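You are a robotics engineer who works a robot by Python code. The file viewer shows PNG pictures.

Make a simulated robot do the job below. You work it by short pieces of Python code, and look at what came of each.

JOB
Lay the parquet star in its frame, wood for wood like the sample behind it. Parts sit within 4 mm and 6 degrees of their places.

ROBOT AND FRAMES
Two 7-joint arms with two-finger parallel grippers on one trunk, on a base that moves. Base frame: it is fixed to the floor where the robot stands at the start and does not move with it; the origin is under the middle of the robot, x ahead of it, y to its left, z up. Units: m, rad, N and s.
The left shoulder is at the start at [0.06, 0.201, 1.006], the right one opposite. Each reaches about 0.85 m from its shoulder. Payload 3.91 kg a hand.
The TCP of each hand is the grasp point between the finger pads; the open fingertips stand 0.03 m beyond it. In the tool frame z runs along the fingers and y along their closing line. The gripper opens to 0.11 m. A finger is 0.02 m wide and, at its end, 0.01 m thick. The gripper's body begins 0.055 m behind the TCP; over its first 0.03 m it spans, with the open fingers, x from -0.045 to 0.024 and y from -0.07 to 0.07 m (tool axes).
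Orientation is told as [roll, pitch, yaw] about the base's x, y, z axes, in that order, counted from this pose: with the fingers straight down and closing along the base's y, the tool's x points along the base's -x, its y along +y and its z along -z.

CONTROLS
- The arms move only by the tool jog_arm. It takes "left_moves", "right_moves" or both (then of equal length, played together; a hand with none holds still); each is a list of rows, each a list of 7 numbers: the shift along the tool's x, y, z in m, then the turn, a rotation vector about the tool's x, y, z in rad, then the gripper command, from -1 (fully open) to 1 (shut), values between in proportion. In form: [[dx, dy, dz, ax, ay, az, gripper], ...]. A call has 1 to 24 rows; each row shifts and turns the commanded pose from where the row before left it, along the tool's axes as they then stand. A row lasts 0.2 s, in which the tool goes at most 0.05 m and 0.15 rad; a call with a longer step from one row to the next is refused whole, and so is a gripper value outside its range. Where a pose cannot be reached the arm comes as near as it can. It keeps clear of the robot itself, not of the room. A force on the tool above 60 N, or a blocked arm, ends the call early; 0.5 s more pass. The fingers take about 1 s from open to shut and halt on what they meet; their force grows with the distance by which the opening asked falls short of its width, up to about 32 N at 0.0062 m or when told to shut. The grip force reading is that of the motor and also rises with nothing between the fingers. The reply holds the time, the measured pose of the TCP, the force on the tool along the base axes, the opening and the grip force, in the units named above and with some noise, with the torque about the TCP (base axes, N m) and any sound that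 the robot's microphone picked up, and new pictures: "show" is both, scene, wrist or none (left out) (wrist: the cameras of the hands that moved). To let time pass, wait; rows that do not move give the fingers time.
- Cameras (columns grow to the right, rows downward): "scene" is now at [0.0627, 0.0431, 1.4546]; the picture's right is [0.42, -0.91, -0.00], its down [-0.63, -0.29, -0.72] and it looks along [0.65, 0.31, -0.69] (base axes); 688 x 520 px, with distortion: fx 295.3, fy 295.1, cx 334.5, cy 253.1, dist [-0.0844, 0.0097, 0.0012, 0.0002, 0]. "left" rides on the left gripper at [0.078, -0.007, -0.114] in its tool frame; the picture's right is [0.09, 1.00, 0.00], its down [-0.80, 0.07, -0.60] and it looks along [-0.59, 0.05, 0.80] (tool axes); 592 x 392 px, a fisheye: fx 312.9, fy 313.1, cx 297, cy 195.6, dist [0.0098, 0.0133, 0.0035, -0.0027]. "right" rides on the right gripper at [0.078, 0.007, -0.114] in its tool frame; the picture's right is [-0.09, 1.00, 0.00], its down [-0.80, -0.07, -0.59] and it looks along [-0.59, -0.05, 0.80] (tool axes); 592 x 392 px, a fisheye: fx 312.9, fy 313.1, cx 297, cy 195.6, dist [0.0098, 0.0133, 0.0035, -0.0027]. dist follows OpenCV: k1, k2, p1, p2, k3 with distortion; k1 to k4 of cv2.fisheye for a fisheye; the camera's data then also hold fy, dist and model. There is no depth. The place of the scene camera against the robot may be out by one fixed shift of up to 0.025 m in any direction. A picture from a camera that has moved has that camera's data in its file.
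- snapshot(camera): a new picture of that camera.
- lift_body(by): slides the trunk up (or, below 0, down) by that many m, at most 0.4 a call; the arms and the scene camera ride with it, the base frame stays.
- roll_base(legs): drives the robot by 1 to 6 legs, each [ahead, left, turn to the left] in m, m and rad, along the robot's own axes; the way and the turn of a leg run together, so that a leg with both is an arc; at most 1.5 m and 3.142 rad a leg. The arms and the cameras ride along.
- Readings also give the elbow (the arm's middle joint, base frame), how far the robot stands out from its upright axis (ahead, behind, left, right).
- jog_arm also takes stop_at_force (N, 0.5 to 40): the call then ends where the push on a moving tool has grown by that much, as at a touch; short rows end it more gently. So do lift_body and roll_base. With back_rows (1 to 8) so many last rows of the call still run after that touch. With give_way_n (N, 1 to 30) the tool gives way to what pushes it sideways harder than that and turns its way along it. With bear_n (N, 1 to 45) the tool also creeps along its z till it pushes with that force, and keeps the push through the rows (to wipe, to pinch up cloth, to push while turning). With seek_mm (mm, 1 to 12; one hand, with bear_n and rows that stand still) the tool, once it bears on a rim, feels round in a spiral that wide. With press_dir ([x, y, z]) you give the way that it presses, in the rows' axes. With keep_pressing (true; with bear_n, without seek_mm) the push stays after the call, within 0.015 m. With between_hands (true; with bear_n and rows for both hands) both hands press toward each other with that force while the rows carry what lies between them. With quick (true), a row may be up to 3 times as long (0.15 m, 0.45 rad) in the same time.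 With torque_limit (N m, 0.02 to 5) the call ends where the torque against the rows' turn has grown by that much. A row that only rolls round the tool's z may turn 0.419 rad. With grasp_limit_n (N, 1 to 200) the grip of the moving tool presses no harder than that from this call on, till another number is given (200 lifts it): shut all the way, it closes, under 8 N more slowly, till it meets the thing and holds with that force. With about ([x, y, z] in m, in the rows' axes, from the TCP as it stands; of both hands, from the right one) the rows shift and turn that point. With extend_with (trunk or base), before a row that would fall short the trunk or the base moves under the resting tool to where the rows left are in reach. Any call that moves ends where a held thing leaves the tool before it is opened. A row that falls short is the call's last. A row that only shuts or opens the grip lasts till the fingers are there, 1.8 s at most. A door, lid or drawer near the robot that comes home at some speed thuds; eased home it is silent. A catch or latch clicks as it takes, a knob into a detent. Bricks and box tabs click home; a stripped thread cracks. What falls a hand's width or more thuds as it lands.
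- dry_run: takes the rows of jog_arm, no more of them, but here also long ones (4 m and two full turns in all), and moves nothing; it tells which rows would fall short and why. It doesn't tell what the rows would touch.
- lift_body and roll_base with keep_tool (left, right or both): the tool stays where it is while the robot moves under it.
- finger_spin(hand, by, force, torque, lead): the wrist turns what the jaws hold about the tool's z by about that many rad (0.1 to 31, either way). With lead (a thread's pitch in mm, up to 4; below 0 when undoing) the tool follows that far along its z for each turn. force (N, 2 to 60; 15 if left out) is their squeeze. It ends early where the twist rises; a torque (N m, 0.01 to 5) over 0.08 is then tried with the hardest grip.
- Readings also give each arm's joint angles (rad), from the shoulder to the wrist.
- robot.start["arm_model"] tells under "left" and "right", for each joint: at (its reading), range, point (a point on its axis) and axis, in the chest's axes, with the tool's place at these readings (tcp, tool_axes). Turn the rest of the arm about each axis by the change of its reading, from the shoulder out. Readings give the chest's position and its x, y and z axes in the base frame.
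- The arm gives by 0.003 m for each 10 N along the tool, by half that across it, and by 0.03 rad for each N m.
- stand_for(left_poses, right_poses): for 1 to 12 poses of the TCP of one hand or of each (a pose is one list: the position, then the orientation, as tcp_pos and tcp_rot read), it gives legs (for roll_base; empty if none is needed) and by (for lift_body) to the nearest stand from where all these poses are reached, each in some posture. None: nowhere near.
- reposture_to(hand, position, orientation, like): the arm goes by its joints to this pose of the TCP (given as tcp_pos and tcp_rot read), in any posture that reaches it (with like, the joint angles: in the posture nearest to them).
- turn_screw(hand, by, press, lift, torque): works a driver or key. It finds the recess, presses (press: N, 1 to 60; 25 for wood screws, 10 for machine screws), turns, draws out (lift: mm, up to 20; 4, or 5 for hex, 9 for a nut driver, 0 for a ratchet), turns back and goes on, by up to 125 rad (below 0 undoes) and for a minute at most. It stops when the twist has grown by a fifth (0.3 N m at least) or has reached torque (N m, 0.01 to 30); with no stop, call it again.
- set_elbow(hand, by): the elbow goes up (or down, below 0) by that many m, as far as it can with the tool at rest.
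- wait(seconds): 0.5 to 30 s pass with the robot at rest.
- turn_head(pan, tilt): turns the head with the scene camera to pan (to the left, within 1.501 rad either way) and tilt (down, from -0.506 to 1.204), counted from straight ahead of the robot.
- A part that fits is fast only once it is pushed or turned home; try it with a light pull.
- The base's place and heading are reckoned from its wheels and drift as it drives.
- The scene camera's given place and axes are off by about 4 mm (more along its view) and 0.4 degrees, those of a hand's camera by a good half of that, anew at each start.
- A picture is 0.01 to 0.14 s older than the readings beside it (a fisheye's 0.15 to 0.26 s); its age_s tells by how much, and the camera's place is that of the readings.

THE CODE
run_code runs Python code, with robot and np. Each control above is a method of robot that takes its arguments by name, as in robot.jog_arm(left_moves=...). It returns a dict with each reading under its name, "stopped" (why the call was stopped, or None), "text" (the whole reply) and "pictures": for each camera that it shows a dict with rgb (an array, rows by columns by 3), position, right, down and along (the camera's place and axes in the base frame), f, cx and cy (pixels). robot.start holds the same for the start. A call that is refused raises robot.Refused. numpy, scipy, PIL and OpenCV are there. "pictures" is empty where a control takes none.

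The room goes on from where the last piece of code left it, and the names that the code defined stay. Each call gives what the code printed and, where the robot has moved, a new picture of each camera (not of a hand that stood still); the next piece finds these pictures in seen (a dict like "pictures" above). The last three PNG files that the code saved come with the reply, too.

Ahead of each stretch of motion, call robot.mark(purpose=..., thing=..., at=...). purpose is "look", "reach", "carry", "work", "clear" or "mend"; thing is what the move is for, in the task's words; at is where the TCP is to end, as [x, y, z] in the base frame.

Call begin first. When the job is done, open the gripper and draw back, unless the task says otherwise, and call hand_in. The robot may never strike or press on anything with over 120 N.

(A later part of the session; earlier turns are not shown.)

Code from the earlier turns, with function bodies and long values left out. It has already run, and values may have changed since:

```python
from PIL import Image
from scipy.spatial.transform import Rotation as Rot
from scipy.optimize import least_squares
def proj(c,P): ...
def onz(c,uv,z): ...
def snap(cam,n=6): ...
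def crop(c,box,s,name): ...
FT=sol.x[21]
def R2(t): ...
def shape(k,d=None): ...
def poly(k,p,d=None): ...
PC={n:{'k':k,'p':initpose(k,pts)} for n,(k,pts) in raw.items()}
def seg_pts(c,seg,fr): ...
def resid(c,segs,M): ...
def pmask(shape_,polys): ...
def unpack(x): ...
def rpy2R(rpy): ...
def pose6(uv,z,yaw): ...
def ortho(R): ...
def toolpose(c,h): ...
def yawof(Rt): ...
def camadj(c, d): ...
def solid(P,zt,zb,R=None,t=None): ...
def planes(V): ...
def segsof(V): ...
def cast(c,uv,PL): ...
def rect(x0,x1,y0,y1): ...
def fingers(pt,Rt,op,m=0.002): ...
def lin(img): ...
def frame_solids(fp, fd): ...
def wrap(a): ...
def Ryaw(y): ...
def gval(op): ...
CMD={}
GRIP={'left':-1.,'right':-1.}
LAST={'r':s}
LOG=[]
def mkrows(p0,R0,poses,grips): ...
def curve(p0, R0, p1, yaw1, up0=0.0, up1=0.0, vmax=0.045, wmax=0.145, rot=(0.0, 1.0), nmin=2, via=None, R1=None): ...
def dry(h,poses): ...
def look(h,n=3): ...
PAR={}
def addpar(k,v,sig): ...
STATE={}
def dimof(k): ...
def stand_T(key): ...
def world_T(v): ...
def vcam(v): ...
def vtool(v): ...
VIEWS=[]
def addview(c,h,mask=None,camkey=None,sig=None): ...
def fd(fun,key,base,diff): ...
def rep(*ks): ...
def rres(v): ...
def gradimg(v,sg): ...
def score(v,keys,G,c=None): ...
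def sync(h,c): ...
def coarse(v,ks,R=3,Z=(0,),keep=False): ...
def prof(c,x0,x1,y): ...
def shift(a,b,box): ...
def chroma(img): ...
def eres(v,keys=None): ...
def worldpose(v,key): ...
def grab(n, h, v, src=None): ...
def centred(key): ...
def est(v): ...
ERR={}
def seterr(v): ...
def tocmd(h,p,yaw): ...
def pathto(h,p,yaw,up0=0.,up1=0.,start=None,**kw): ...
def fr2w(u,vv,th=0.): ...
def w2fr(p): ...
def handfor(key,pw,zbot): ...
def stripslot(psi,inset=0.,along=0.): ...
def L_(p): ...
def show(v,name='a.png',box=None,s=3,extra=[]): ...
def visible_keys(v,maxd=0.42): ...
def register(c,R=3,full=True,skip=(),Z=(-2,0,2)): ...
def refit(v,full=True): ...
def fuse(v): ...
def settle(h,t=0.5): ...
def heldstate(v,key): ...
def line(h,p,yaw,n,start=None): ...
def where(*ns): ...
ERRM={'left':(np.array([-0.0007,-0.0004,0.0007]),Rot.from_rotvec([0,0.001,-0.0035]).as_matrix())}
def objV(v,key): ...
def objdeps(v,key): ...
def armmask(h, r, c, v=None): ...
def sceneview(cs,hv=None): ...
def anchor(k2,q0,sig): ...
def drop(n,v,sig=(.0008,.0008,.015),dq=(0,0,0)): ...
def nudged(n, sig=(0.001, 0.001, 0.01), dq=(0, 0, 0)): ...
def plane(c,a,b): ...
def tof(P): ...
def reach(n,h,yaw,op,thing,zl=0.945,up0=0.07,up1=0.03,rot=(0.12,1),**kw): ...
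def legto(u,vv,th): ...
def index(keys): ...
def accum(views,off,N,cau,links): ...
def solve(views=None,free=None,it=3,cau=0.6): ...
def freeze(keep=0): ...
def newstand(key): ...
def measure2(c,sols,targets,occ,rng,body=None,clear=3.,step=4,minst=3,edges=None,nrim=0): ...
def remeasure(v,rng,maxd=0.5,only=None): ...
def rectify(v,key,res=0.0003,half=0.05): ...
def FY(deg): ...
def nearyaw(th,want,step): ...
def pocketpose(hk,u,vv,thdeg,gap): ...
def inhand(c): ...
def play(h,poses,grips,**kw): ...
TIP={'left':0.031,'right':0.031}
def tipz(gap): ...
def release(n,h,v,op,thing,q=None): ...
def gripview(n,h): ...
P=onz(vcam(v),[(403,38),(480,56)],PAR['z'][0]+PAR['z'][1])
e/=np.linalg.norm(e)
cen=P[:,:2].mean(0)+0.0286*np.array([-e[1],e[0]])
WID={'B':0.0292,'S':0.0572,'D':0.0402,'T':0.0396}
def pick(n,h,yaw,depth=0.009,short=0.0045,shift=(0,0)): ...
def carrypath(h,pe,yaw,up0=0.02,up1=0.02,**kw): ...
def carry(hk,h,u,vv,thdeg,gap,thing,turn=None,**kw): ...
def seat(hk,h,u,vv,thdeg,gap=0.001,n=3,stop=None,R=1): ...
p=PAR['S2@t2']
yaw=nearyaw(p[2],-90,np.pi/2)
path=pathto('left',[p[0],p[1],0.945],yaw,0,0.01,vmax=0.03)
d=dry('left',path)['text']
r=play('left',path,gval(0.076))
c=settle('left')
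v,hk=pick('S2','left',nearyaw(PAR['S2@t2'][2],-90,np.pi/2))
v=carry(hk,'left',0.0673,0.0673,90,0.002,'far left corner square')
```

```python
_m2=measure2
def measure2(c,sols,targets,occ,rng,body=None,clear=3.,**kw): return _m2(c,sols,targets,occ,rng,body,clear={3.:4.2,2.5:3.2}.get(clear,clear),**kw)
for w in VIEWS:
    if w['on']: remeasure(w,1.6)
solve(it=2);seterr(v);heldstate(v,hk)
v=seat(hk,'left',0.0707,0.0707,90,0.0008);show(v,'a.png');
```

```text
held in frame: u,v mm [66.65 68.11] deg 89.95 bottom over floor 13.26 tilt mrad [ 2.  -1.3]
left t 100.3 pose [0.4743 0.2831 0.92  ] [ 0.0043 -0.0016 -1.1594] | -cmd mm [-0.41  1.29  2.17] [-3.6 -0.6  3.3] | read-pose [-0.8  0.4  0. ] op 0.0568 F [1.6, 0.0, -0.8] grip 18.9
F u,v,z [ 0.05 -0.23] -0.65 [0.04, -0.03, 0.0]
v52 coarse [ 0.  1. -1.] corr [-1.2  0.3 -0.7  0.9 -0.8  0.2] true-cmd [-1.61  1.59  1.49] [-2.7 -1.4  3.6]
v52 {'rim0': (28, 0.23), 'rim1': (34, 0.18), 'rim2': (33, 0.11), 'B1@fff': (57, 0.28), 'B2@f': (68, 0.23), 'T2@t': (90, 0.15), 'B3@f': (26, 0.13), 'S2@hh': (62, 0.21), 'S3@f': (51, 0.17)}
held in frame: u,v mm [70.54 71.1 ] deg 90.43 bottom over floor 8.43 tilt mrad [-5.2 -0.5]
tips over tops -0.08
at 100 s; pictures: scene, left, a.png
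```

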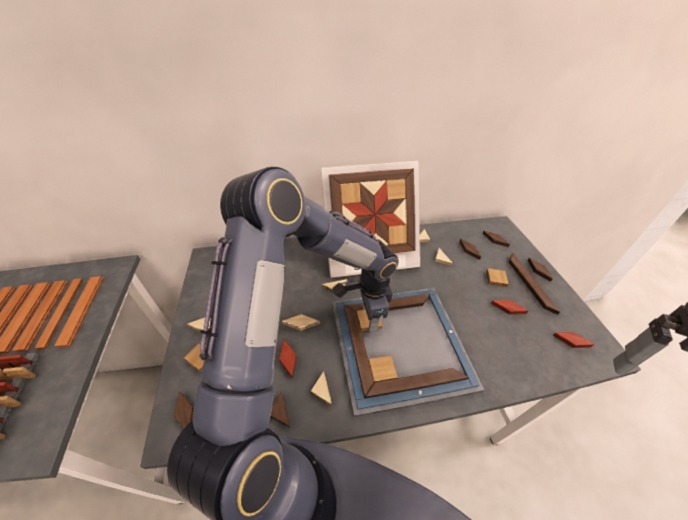

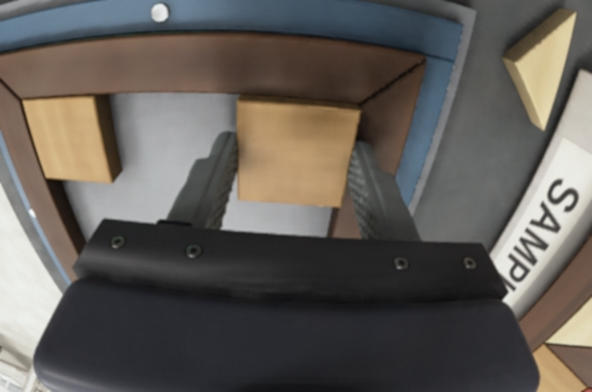

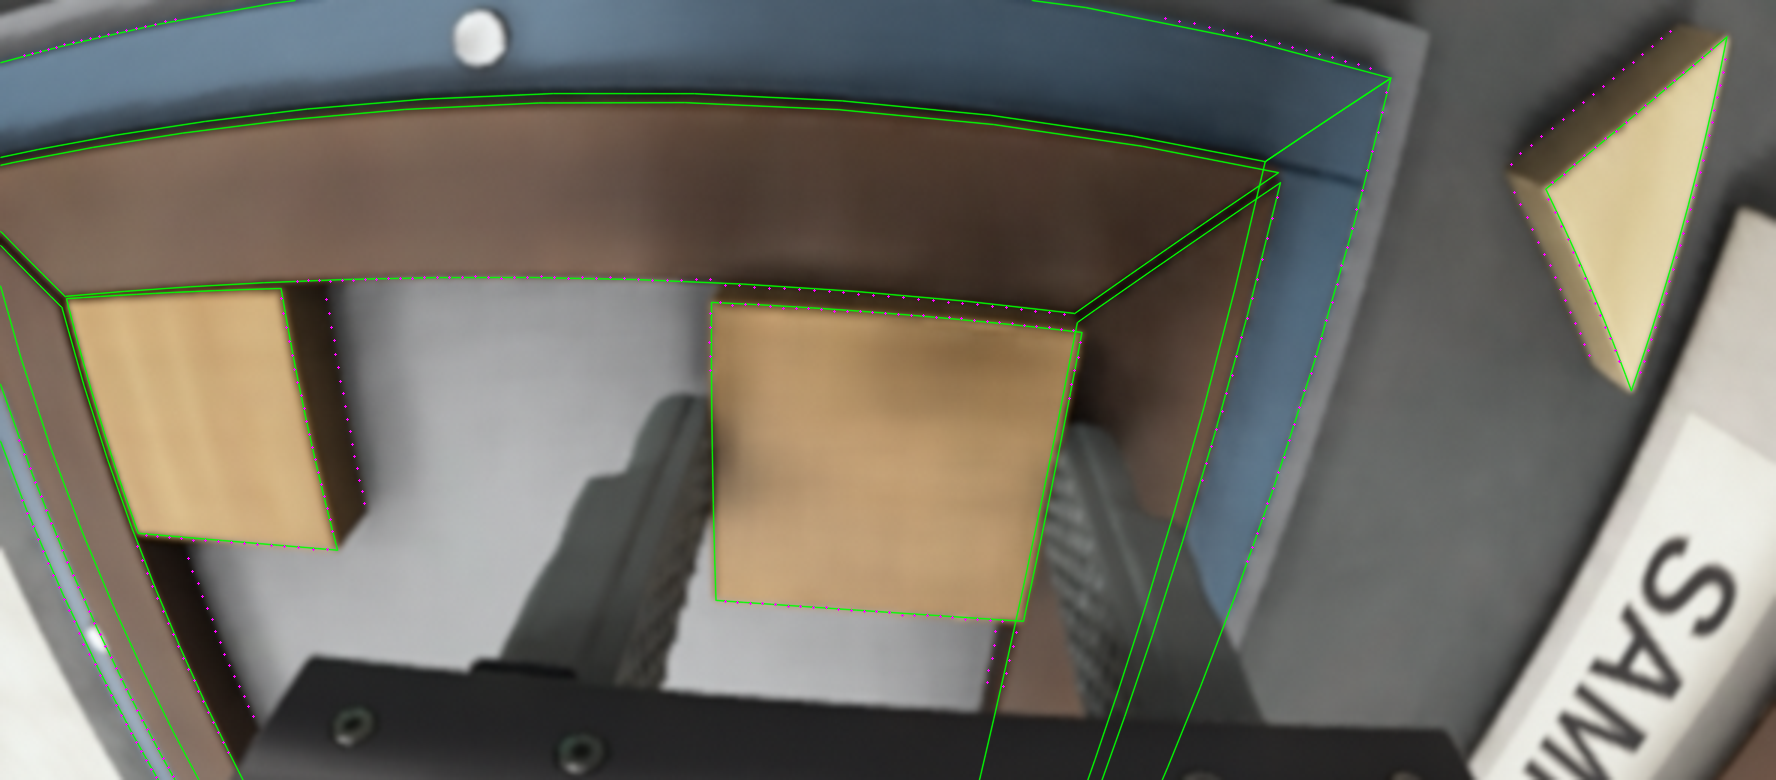

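```python
v=release('S2','left',v,0.068,'far left corner square');show(v,'a.png');freeze(2)
ERRM['left']=(np.array([-0.001,0.0011,0.0008]),Rot.from_rotvec([-0.003,0.002,0.001]).as_matrix())
yaw=nearyaw(PAR['T2@t'][2],-90,np.pi)
v=reach('T2','left',yaw,0.056,'left side triangle',up0=0.06,up1=0.0,vmax=0.035);where('T2');show(v,'b.png');
```

```text
left t 101.1 pose [0.4734 0.2843 0.919 ] [ 0.0027 -0.0027 -1.1592] | -cmd mm [-1.31  2.41  1.25] [-5.2  0.4  3.5] | read-pose [ 0.1 -1.   1. ] op 0.0675 F [-0.2, 0.0, 0.3] grip 0.1
v53 {'rim0': (25, 0.2), 'rim1': (35, 0.16), 'rim2': (33, 0.1), 'B1@fff': (33, 0.14), 'B2@f': (68, 0.24), 'T2@t': (90, 0.14), 'B3@f': (30, 0.18), 'S2@f': (45, 0.12), 'S3@f': (51, 0.15)}
S2@f [70.88 70.55] 89.79 +- [0.21 0.24 0.29]
7 every row is in reach
left t 103.4 pose [0.5744 0.4054 0.9454] [ 9.0000e-04 -3.5000e-03 -1.0667e+00] | -cmd mm [-1.08  3.61  1.15] [-5.9 -1.3 -0.6] | read-pose [-0.7 -0.2 -0.3] op 0.0559 F [0.8, -0.7, -0.1] grip 0.1
[0.272, 0.909, 0.204, 1.248, -0.6, 1.025, -0.705]
v54 coarse [1. 0. 0.] corr [ 0.3 -0.3  0.7  1.3  1.5 -1.4] true-cmd [-0.82  3.32  1.81] [-4.6  0.2 -2. ]
v54 {'rim0': (6, 0.86), 'rim1': (32, 0.77), 'rim3': (21, 0.08), 'B1@fff': (44, 0.21), 'B2@f': (24, 0.28), 'T2@t': (79, 0.12), 'B3@f': (7, 0.53), 'S2@f': (18, 0.08), 'S3@f': (14, 0.25), 'scr1': (11, 0.22)}
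T2@t [210.68 139.88] 95.59 +- [0.2  0.21 0.11]
at 103 s; pictures: scene, left, a.png, b.png
```

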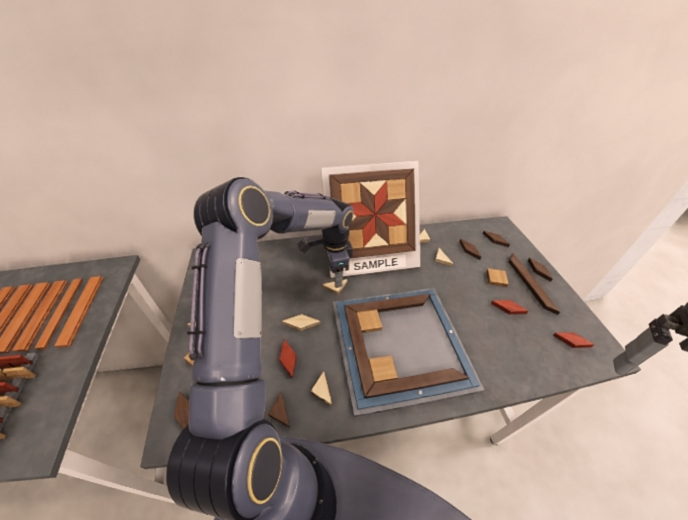

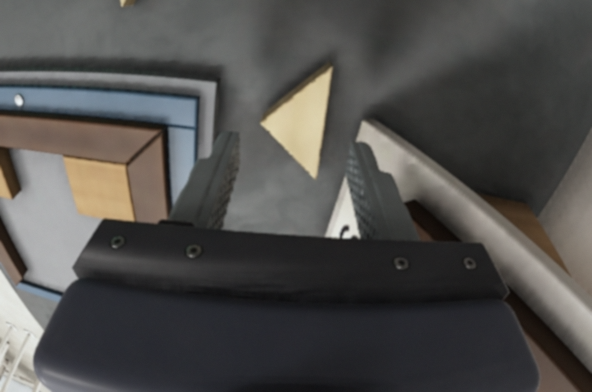

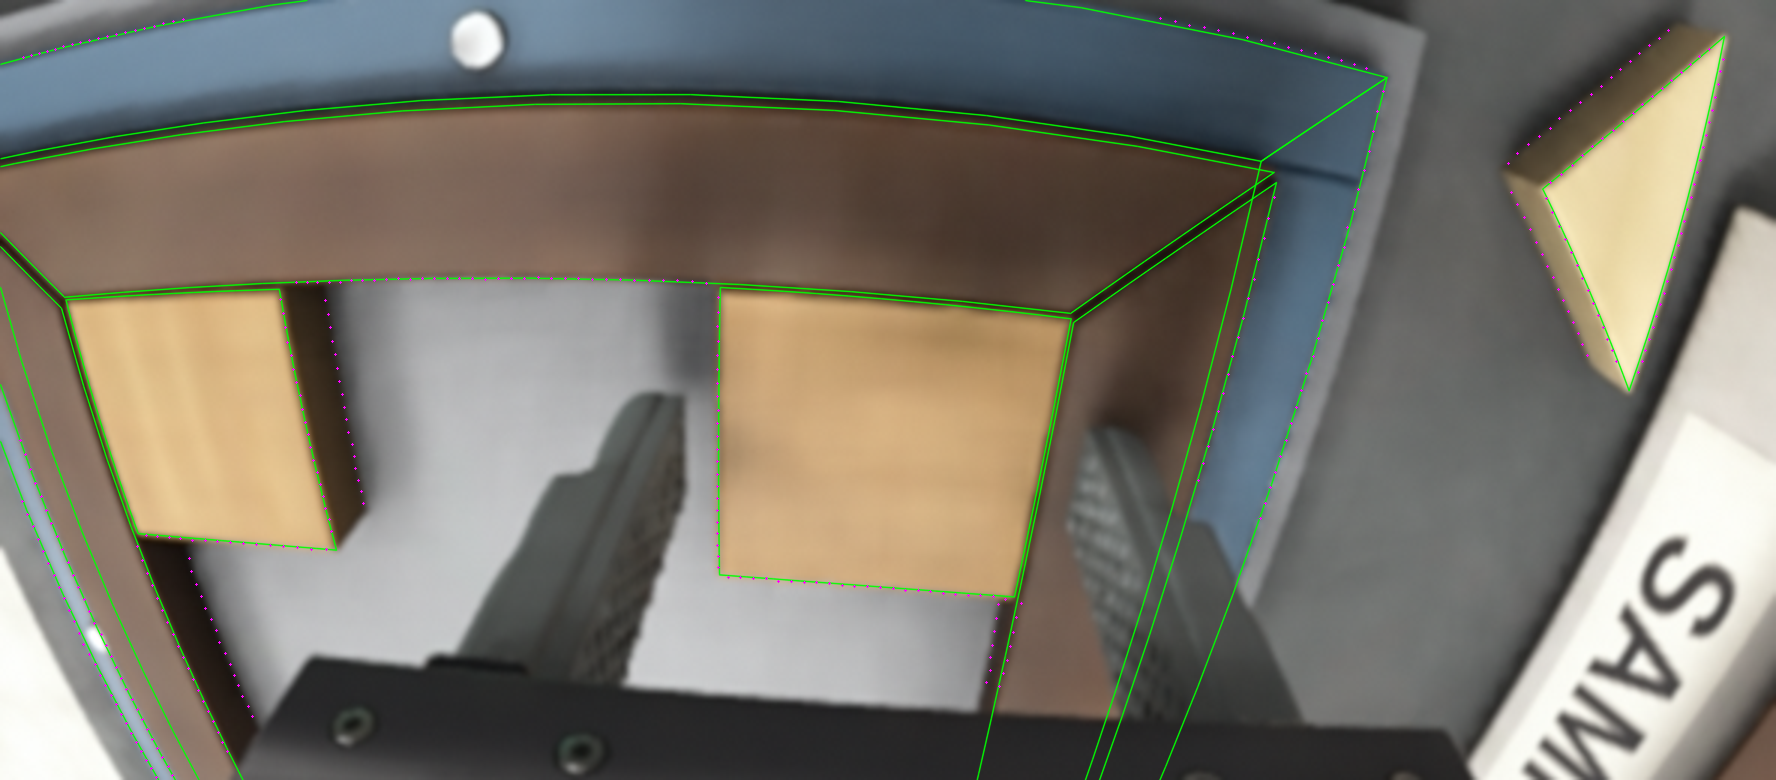

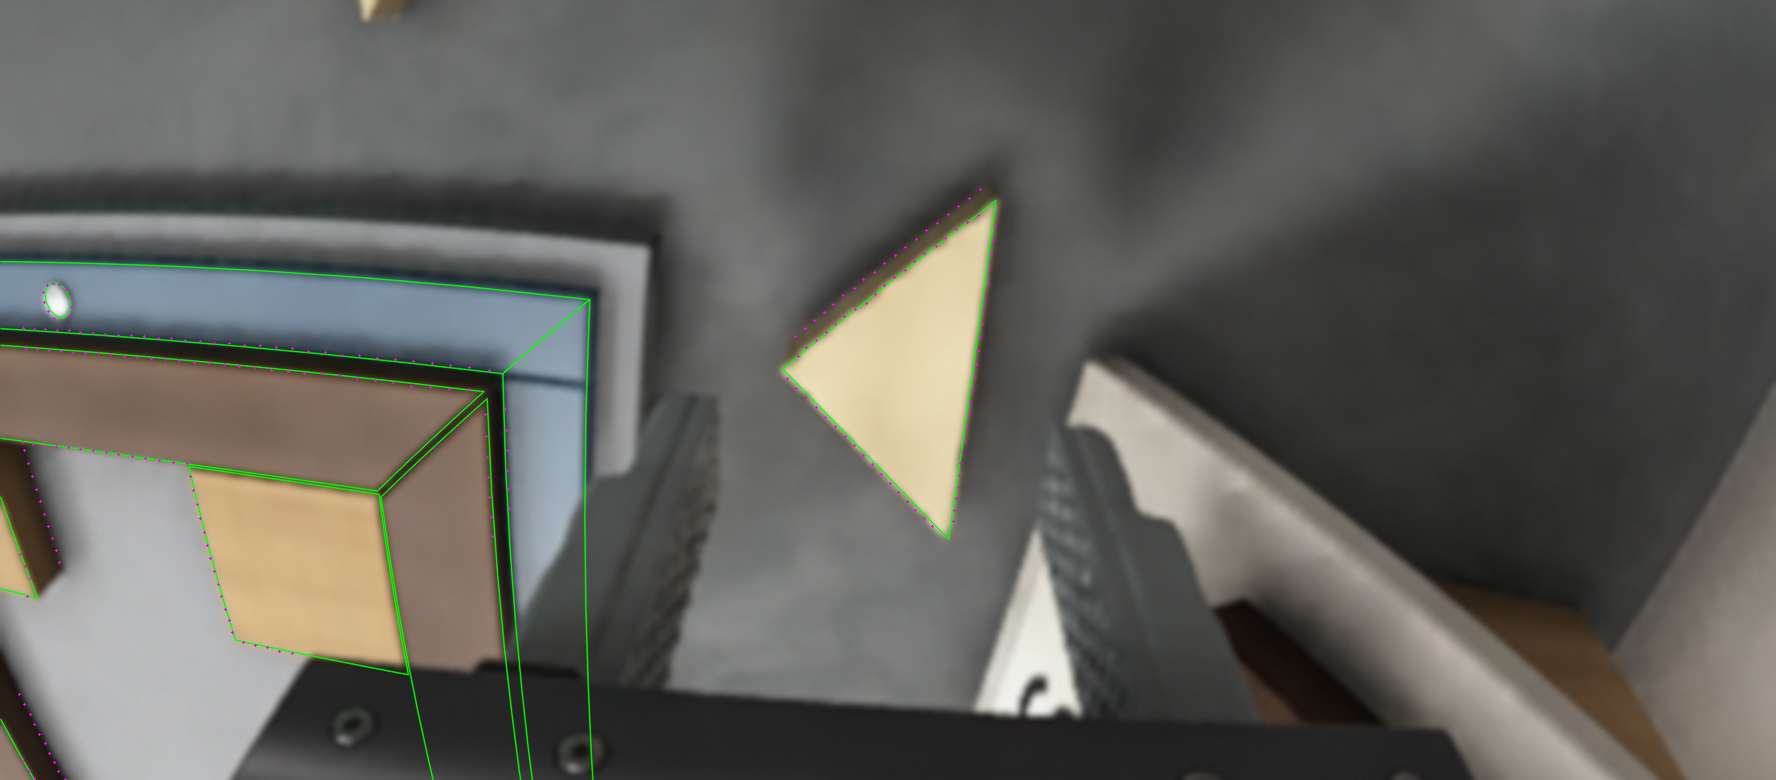

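```python
print(tof(onz(vcam(v),[(363,121)],PAR['z'][0]+0.003)))
v,hk=pick('T2','left',nearyaw(PAR['T2@t'][2],-90,np.pi));show(v,'a.png',(150,30,450,250))
assert 0.037<v['op']<0.042
def hovergap(hk,h,clear=0.003): return PAR['z'][1]-(TIP[h]+PAR[hk][3])+clear
v=carry(hk,'left',0.0007,0.0775,180,hovergap(hk,'left'),'left side triangle',up0=0.015,up1=0.0);show(v,'b.png');
```

```text
[[258. 147.   3.]]
left t 105.7 pose [0.5754 0.4014 0.897 ] [-4.8000e-03 -5.0000e-04 -1.0628e+00] | -cmd mm [0.23 1.89 0.49] [-7.8  3.4  0.8] | read-pose [ 0.8 -0.6  1.2] op 0.0395 F [0.0, -0.1, -0.6] grip 18.6
true-cmd [1.21 2.24 1.54] [-5.8  4.1 -2.2]
v55 {'rim0': (12, 1.06), 'rim1': (48, 0.13), 'rim3': (31, 0.07), 'B1@fff': (24, 0.1), 'B2@f': (1, 0.7), 'T2@h': (76, 0.13), 'B3@f': (6, 0.45), 'S2@f': (21, 0.17)}
T2@h x,y mm [-1.6 -0.1] deg -179.99 depth 9.23 tilt [ 3.5 -0.5]
19 every row is in reach
left t 110.3 pose [0.4081 0.2647 0.9297] [-7.000e-04  3.000e-04  4.065e-01] | -cmd mm [-0.68  2.75  1.95] [-4.2  1.1  0. ] | read-pose [ 1.4 -1.2 -1.1] op 0.0395 F [-1.0, 0.3, -0.8] grip 19.2
[0.31, 0.11, -0.45] [0.01, -0.02, 0.02] [-0.33, 0.792, -0.192, 1.854, -0.365, 0.602, 1.096]
v56 coarse [-1.  0.  0.] corr [ 0.3 -1.  -0.5 -1.7  0.9 -1.5] true-cmd [-0.35  1.79  1.47] [-5.9  2.1 -1.5]
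v56 {'rim0': (3, 0.08), 'rim1': (40, 0.25), 'rim3': (114, 0.25), 'xD2@t': (12, 0.13), 'B1@fff': (34, 0.18), 'R1@t': (67, 0.13), 'T1@t': (62, 0.14), 'T2@h': (73, 0.17), 'B3@f': (8, 0.28), 'S2@f': (16, 0.11), 'S3@f': (40, 0.22), 'scr1': (12, 0.29)}
held in frame: u,v mm [ 1.3  77.85] deg 179.75 bottom over floor 19.03 tilt mrad [ 0.8 -0.8]
tips over tops 9.77
at 110 s; pictures: scene, left, a.png, b.png
```

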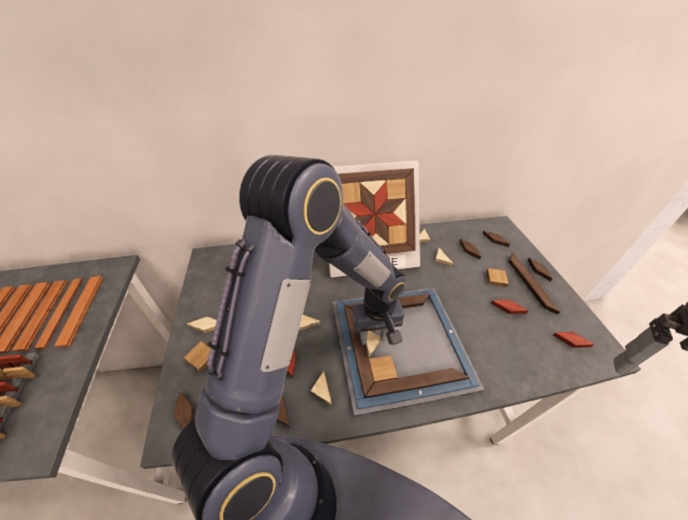

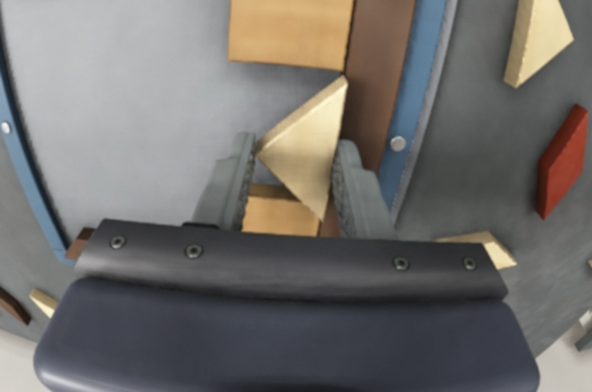

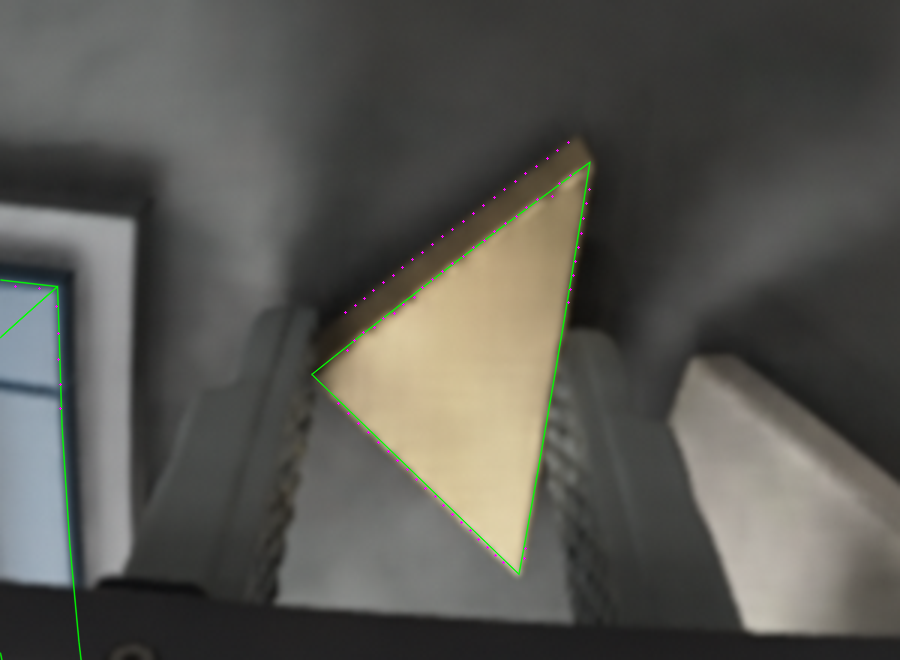

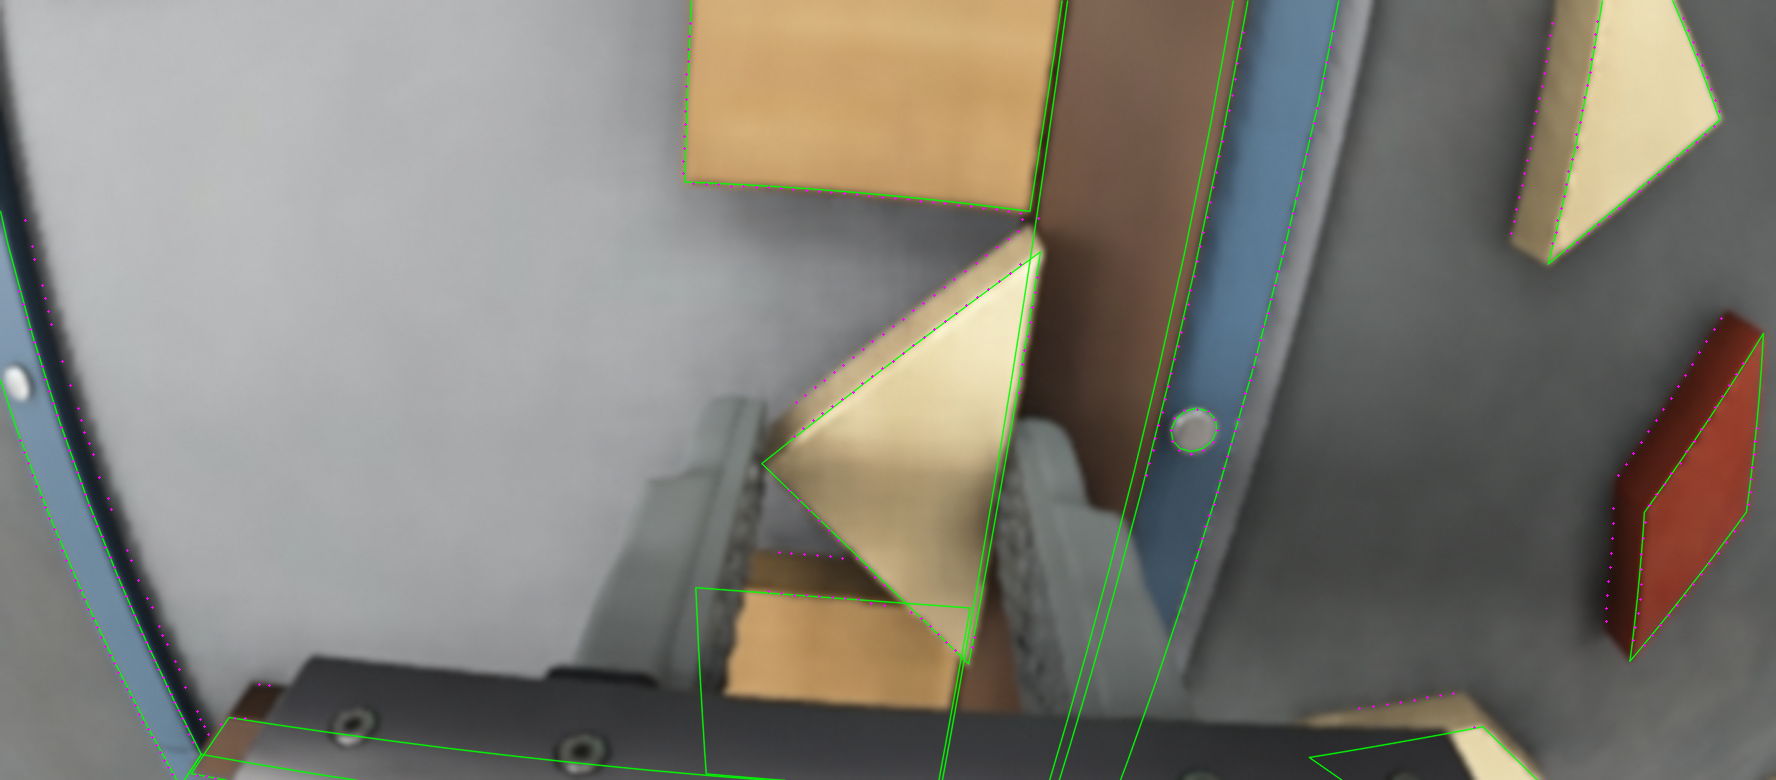

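```python
def gaps(v,hk,q=None):
    # signed distance from the held part's outline to the laid parts, mm
    n=hk.split('@')[0];k=PC[n]['k']
    if q is None:
        cw,R=worldpose(v,hk);pw=np.array([cw[0],cw[1],np.arctan2(R[1,0],R[0,0])])
    else: pw=fr2w(q[0],q[1],np.radians(q[2]))
    A=poly(k,pw,dimof(k));o={}
    for m,key in STATE.items():
        if '@f' in key and m!=n:
            d=sep(A,poly(PC[m]['k'],PAR[key],dimof(PC[m]['k'])))
            if d<0.006:o[m]=round(float(d*1e3),2)
    return o
def sep(A,B):
    best=-9
    for P,Q in ((A,B),(B,A)):
        for i in range(len(P)):
            e=P[(i+1)%len(P)]-P[i];nr=np.array([e[1],-e[0]])/np.linalg.norm(e);best=max(best,((Q-P[i])@nr).min())
    return best
def insert(hk,h,q0,q1,gap=0.0008,stop=4):
    g0=hovergap(hk,h,0.0015);g1=max(gap+0.001,hovergap(hk,h,-0.003))
    path=[tocmd(h,*pocketpose(hk,*q0,g0))]*2
    path+=line(h,*pocketpose(hk,*q0,g1),2,start=path[-1]);path+=line(h,*pocketpose(hk,*q1,gap),2,start=path[-1])
    r=play(h,path,GRIP[h],**({'stop_at_force':stop} if stop else {}))
    c=settle(h);f=LAST['r'][h+'_mean force'];print('F u,v,z',np.round(R2(-PAR['frame'][2])@f[:2],2),f[2],LAST['r'][h+'_wrist_torque'])
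    v=register(c,R=1,Z=(-1,0,1));heldstate(v,hk);print('tips over tops',round((vtool(v)[0][2]-tipz(0))*1e3,2),gaps(v,hk));return v
where('S2','S3');print(gaps(v,hk),gaps(v,hk,(0.0007,0.078,180)),gaps(v,hk,(0.0005,0.0793,180)))
v=insert(hk,'left',(0.0007,0.078,180),(0.0005,0.0793,180),stop=5);show(v,'a.png');
```

```text
S2@f [70.95 70.6 ] 89.81 +- [0.19 0.21 0.24]
S3@f [-69.43  70.41] 89.33 +- [0.18 0.18 0.15]
{'B1': 1.95, 'S2': 0.93, 'S3': 1.76} {'B1': 1.97, 'S2': 1.62, 'S3': 1.08} {'B1': 0.67, 'S2': 1.82, 'S3': 1.05}
left t 112.4 pose [0.4065 0.2655 0.9209] [-0.0031  0.0012  0.4074] | -cmd mm [-0.98  2.56  2.13] [-9.6  1.1 -3.4] | read-pose [-1.  -1.6  0.8] op 0.0395 F [0.7, 0.5, -1.6] grip 19.6
F u,v,z [-0.06 -0.02] -0.86 [0.0, -0.02, 0.01]
v57 coarse [ 1.  1. -1.] corr [ 0.3 -0.7  0.  -0.3  1.  -1.7] true-cmd [-0.64  1.82  2.17] [-9.9  2.1 -5.1]
v57 {'rim0': (4, 0.08), 'rim1': (41, 0.18), 'rim3': (103, 0.23), 'xD2@t': (4, 0.03), 'B1@fff': (32, 0.16), 'R1@t': (60, 0.12), 'T1@t': (65, 0.13), 'T2@h': (73, 0.1), 'B3@f': (10, 0.15), 'S2@f': (22, 0.25), 'S3@f': (41, 0.13), 'scr1': (12, 0.28)}
held in frame: u,v mm [ 0.3  79.43] deg 179.77 bottom over floor 10.65 tilt mrad [1.  0.2]
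tips over tops 1.47 {'B1': 0.44, 'S2': 1.94, 'S3': 1.12}
at 112 s; pictures: scene, left, a.png
```

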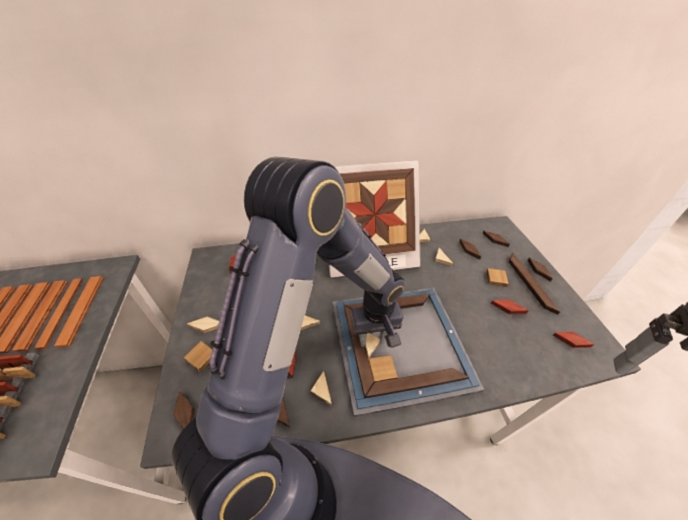

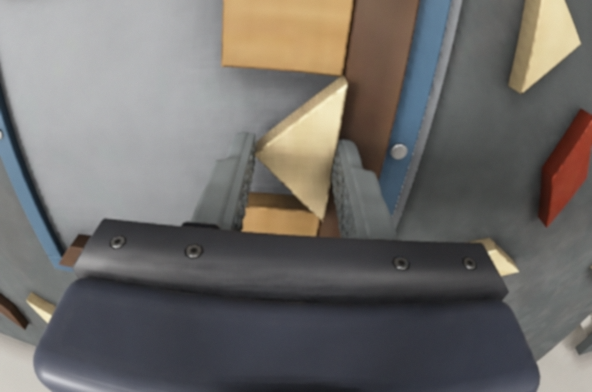

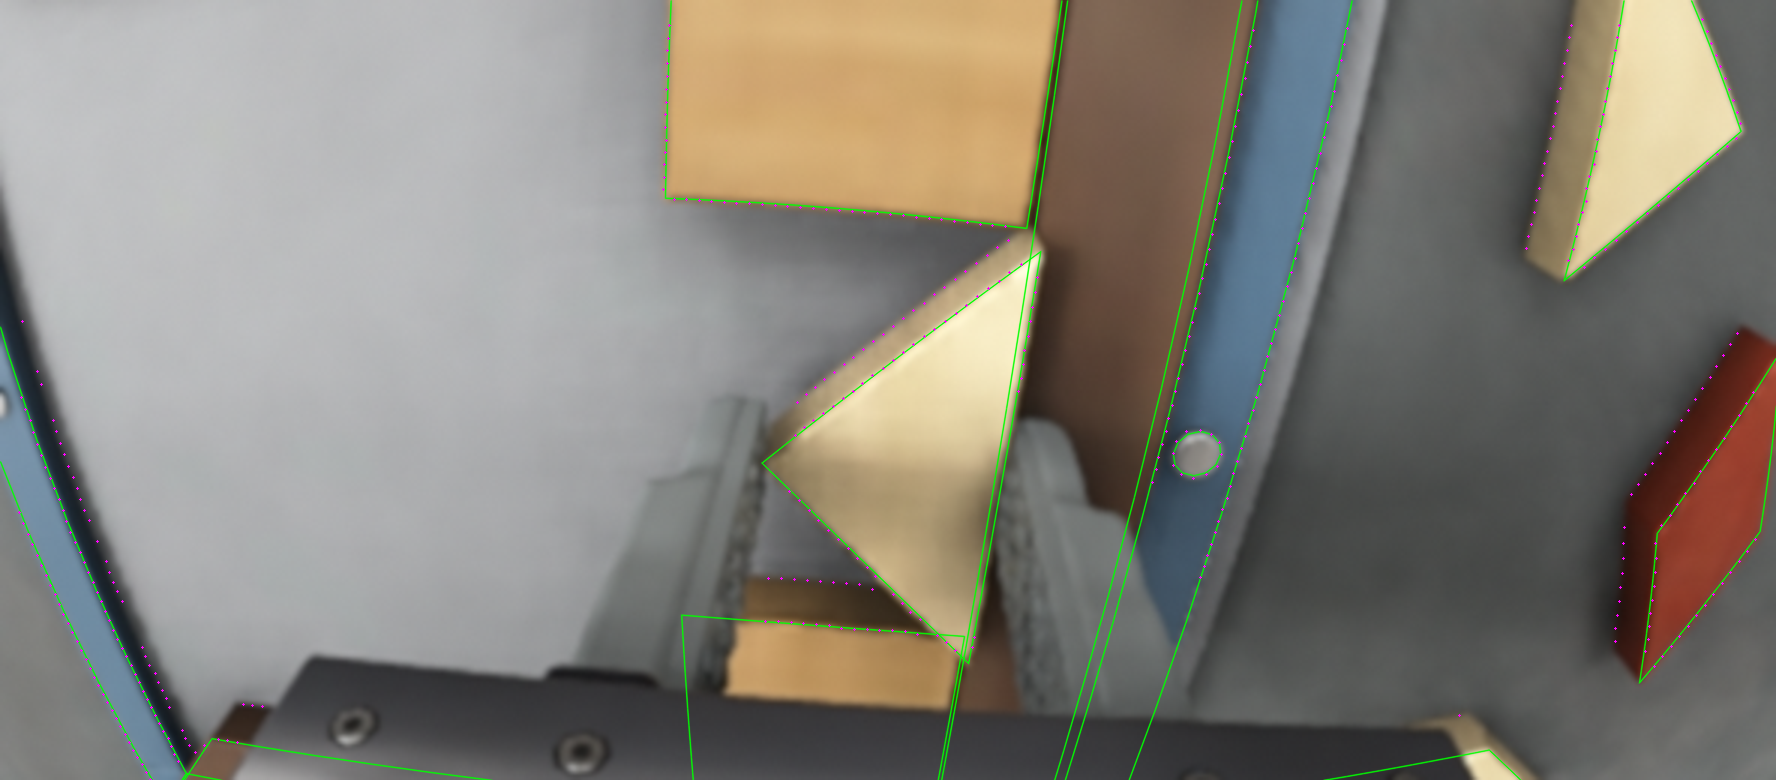

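```python
v=release('T2','left',v,0.050,'left side triangle');show(v,'a.png');freeze(2)
ERRM['left']=(np.array([-0.0003,0.0018,0.0012]),Rot.from_rotvec([-0.006,0.002,-0.002]).as_matrix())
yaw=nearyaw(PAR['T1@t'][2],0,np.pi)
v=reach('T1','left',yaw,0.056,'near side triangle',up0=0.05,up1=0.0,vmax=0.035);where('T1');show(v,'b.png');
```

```text
left t 113.1 pose [0.4064 0.264  0.9209] [0.0038 0.0018 0.4122] | -cmd mm [-1.03  1.08  2.13] [-3.6  4.4  1.4] | read-pose [ 0.1  1.5 -1.2] op 0.0504 F [-0.4, 0.3, -0.5] grip 0.0
v58 {'rim0': (4, 0.15), 'rim1': (36, 0.16), 'rim3': (98, 0.15), 'xD2@t': (2, 0.04), 'B1@fff': (36, 0.17), 'R1@t': (60, 0.16), 'T1@t': (65, 0.09), 'T2@f': (69, 0.25), 'B3@f': (11, 0.14), 'S2@f': (29, 0.27), 'S3@f': (41, 0.11), 'scr1': (12, 0.22)}
T2@f [ 1.03 78.62] 177.87 +- [0.23 0.19 0.25]
7 every row is in reach
left t 115.6 pose [0.261  0.366  0.9455] [2.70e-03 3.00e-04 4.98e-01] | -cmd mm [-2.42  2.37  1.43] [-4.2  2.7 -2.4] | read-pose [ 0.3 -0.7 -0.8] op 0.0564 F [-0.3, -0.1, -0.4] grip 0.1
[-0.436, 0.471, -0.443, 2.452, -0.524, 0.311, 1.225]
v59 coarse [0. 0. 0.] corr [ 0.7 -0.7 -0.6 -0.8  0.5  0.5] true-cmd [-1.71  1.62  0.83] [-5.   3.2 -1.9]
v59 {'rim1': (29, 0.19), 'rim2': (13, 0.35), 'S1@t': (24, 0.07), 'B1@fff': (38, 0.44), 'R1@t': (9, 0.07), 'W1@t': (15, 0.08), 'xT@t': (83, 0.12), 'T1@t': (79, 0.15), 'B2@f': (25, 0.25), 'T2@f': (7, 0.17), 'B3@f': (34, 0.24), 'S2@f': (5, 0.2), 'S3@f': (29, 0.05)}
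T1@t [-90.02 228.94] 5.22 +- [0.19 0.19 0.1 ]
at 116 s; pictures: scene, left, a.png, b.png
```

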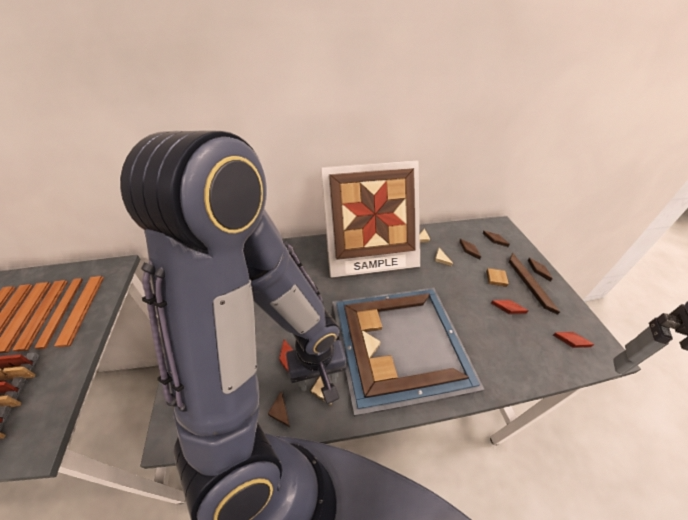

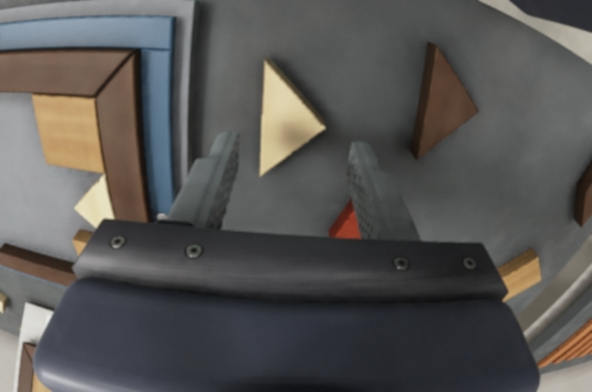

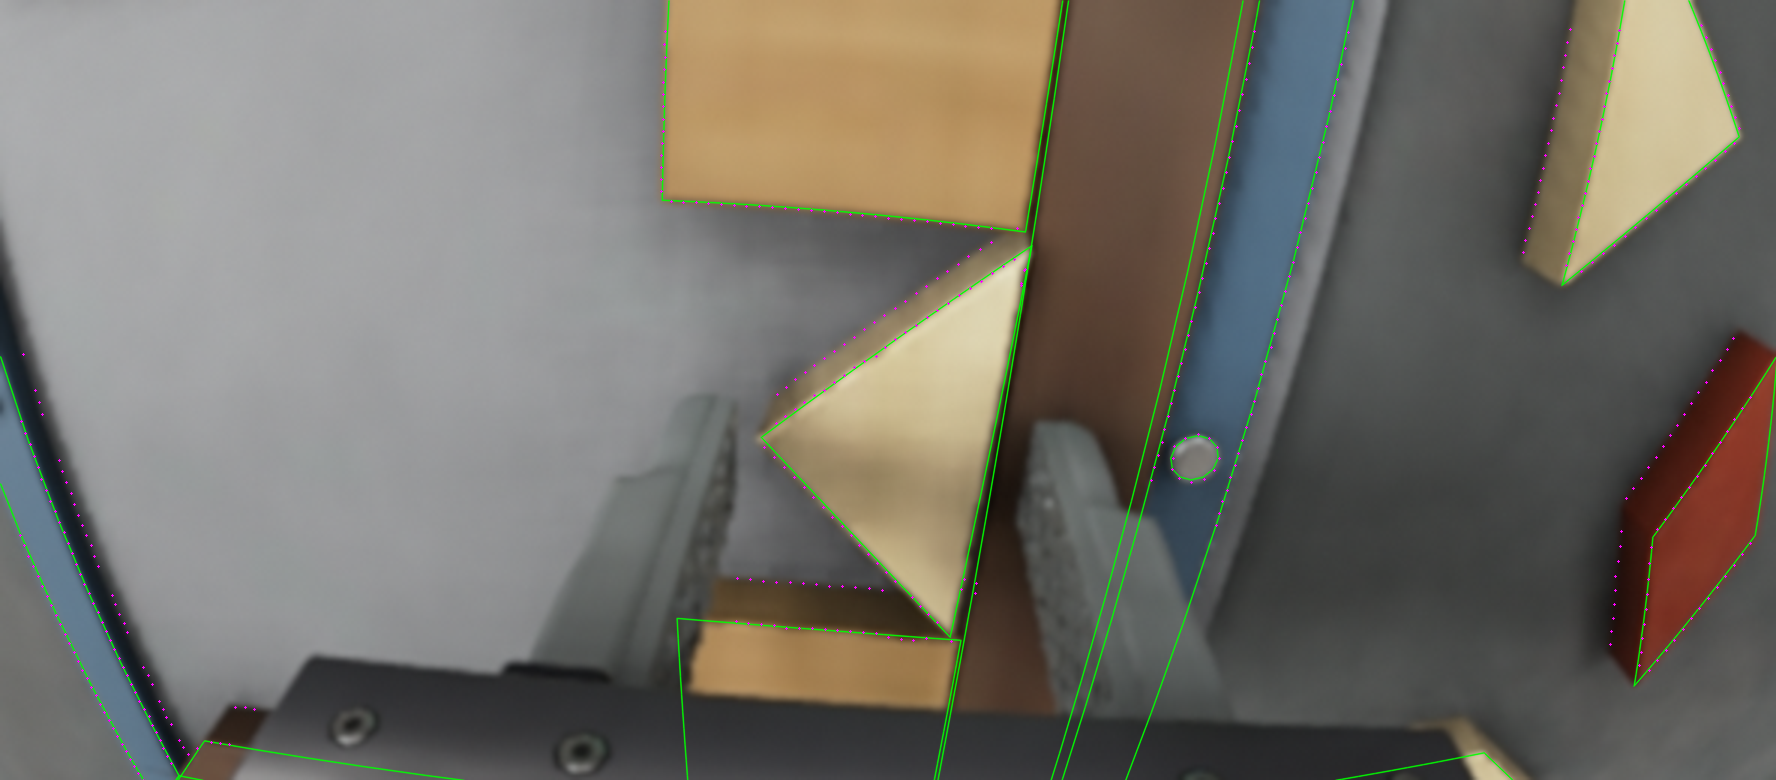

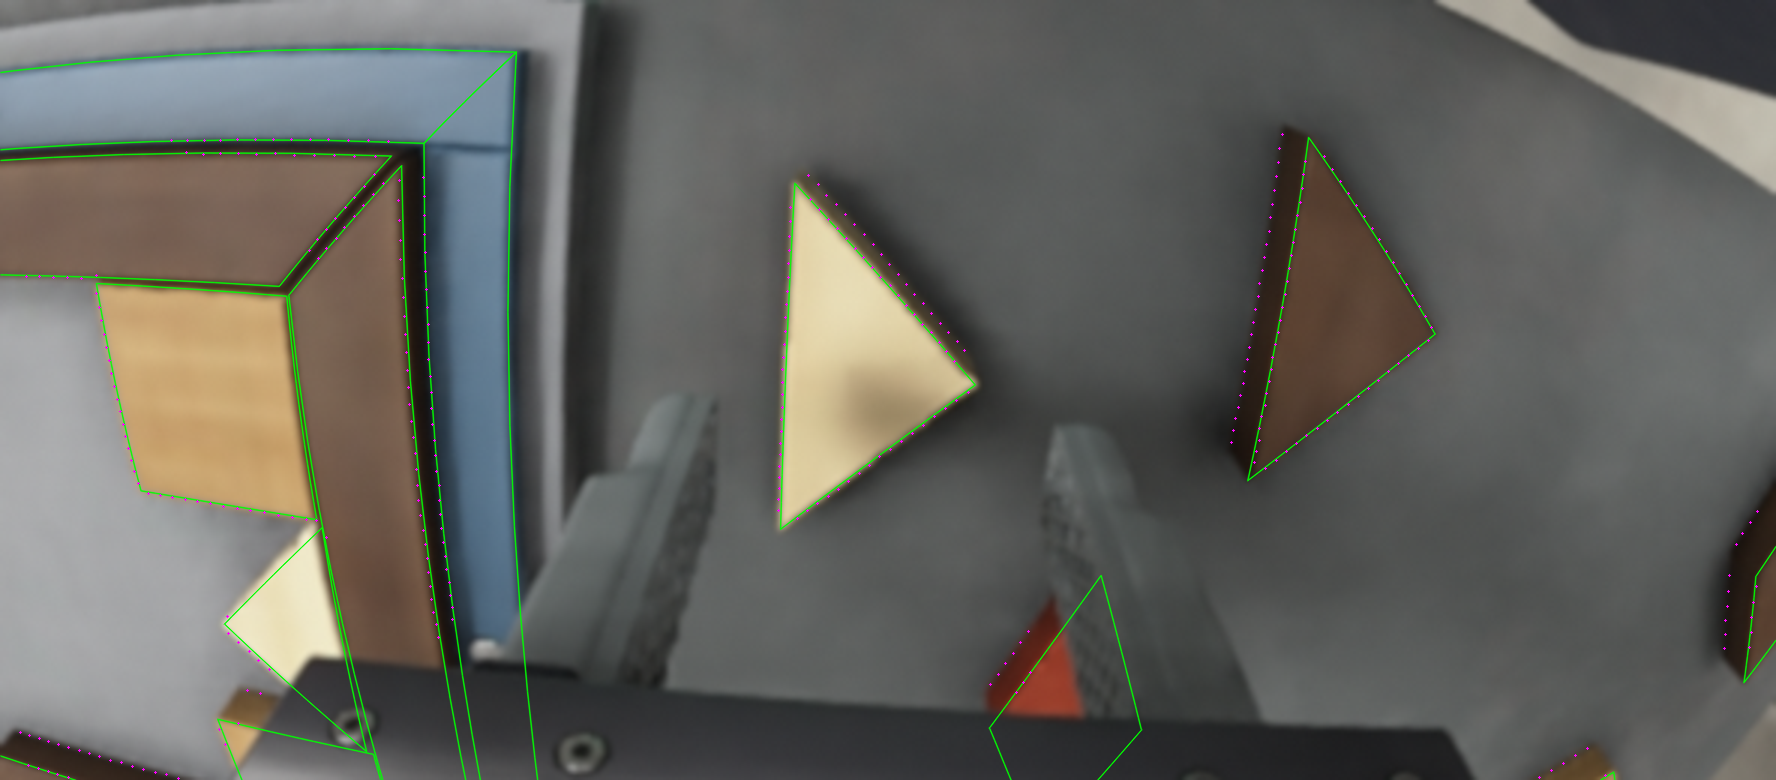

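```python
def flat(n,views,rngs=(4,2.5,1.8),name=None):
    key=STATE[n];k=PC[n]['k'];p=PAR[key];z=PAR['z'];x=np.zeros(6)
    def mk(x): return solid(shape(k,dimof(k)),0,-z[1],Rot.from_euler('z',PAR['frame'][2]).as_matrix()@Rot.from_rotvec([x[4],x[5],0]).as_matrix()@Rot.from_euler('z',p[2]-PAR['frame'][2]+x[2]).as_matrix(),np.r_[p[:2]+R2(PAR['frame'][2])@x[:2],z[2]+z[1]+x[3]])
    global objV
    base=objV;cur={'x':x};saved=[w['M'].get(key) for w in views]
    objV=lambda v,kk: mk(cur['x']) if kk==key else base(v,kk)
    try:
        for rng in rngs:
            for w in views: remeasure(w,rng,only=[key])
            ws_=[(vcam(w),w['M'][key],PAR['bias_'+w['h']]) for w in views if key in w['M']]
            def f(x):
                V=mk(x);return np.concatenate([(((proj(c,m['W']@V)-m['q'])*m['n']).sum(1)+m['sg']*b[m['bi']])/m['sig'] for c,m,b in ws_]+[x/[.005,.005,.1,.005,.1,.1]])
            so=least_squares(f,cur['x'],loss='soft_l1',x_scale=0.01);cur['x']=so.x
        V=mk(so.x);sd=np.sqrt(np.diag(np.linalg.inv(so.jac.T@so.jac)))
        print(n,'shift',np.round(so.x*1e3,1),'+-',np.round(sd*1e3,1),'corner heights',np.round((V[:len(V)//2,2]-z[2]-z[1])*1e3,1))
        if name:
            ims=[]
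            for w in views:
                q=proj(vcam(w),V.mean(0))[0].astype(int);x0=int(np.clip(q[0]-80,0,432));y0=int(np.clip(q[1]-80,0,232));ims.append(show(w,None,(x0,y0,x0+160,y0+160),5))
            Image.fromarray(np.hstack(ims)).save(name)
    finally:
        objV=base
        for w,m in zip(views,saved):
            w['M'].pop(key,None)
            if m is not None: w['M'][key]=m
flat('T2',[VIEWS[58],VIEWS[59]],name='a.png');flat('T2',[VIEWS[58]]);flat('S2',[VIEWS[53],VIEWS[54]]);flat('S3',[VIEWS[45],VIEWS[53],VIEWS[58]])
crop(VIEWS[59],(50,140,150,240),9,'b.png');crop(snap('scene',4),(335,295,425,395),9,'c.png')
```

```text
T2 shift [-0.3 -0.2  3.7  0.8 31.1 39.2] +- [0.2 0.1 4.  0.3 9.1 6.9] corner heights [-0.2  3.   0.2]
T2 shift [-0.4 -0.3  5.   1.  40.3 44.5] +- [ 0.6  0.3 10.5  1.  34.1 23.3] corner heights [-0.1  3.6  0.2]
S2 shift [-0.1 -0.   1.7 -0.1  1.1 -3.6] +- [ 0.1  0.6  6.9  0.5 15.7 14.7] corner heights [-0.1 -0.2  0.   0.1]
S3 shift [ 0.  -0.  -1.2  0.3 12.   6.7] +- [0.1 0.1 3.3 0.2 7.6 7.7] corner heights [ 0.8  0.2 -0.2  0.4]
at 116 s; pictures: a.png, b.png, c.png
```

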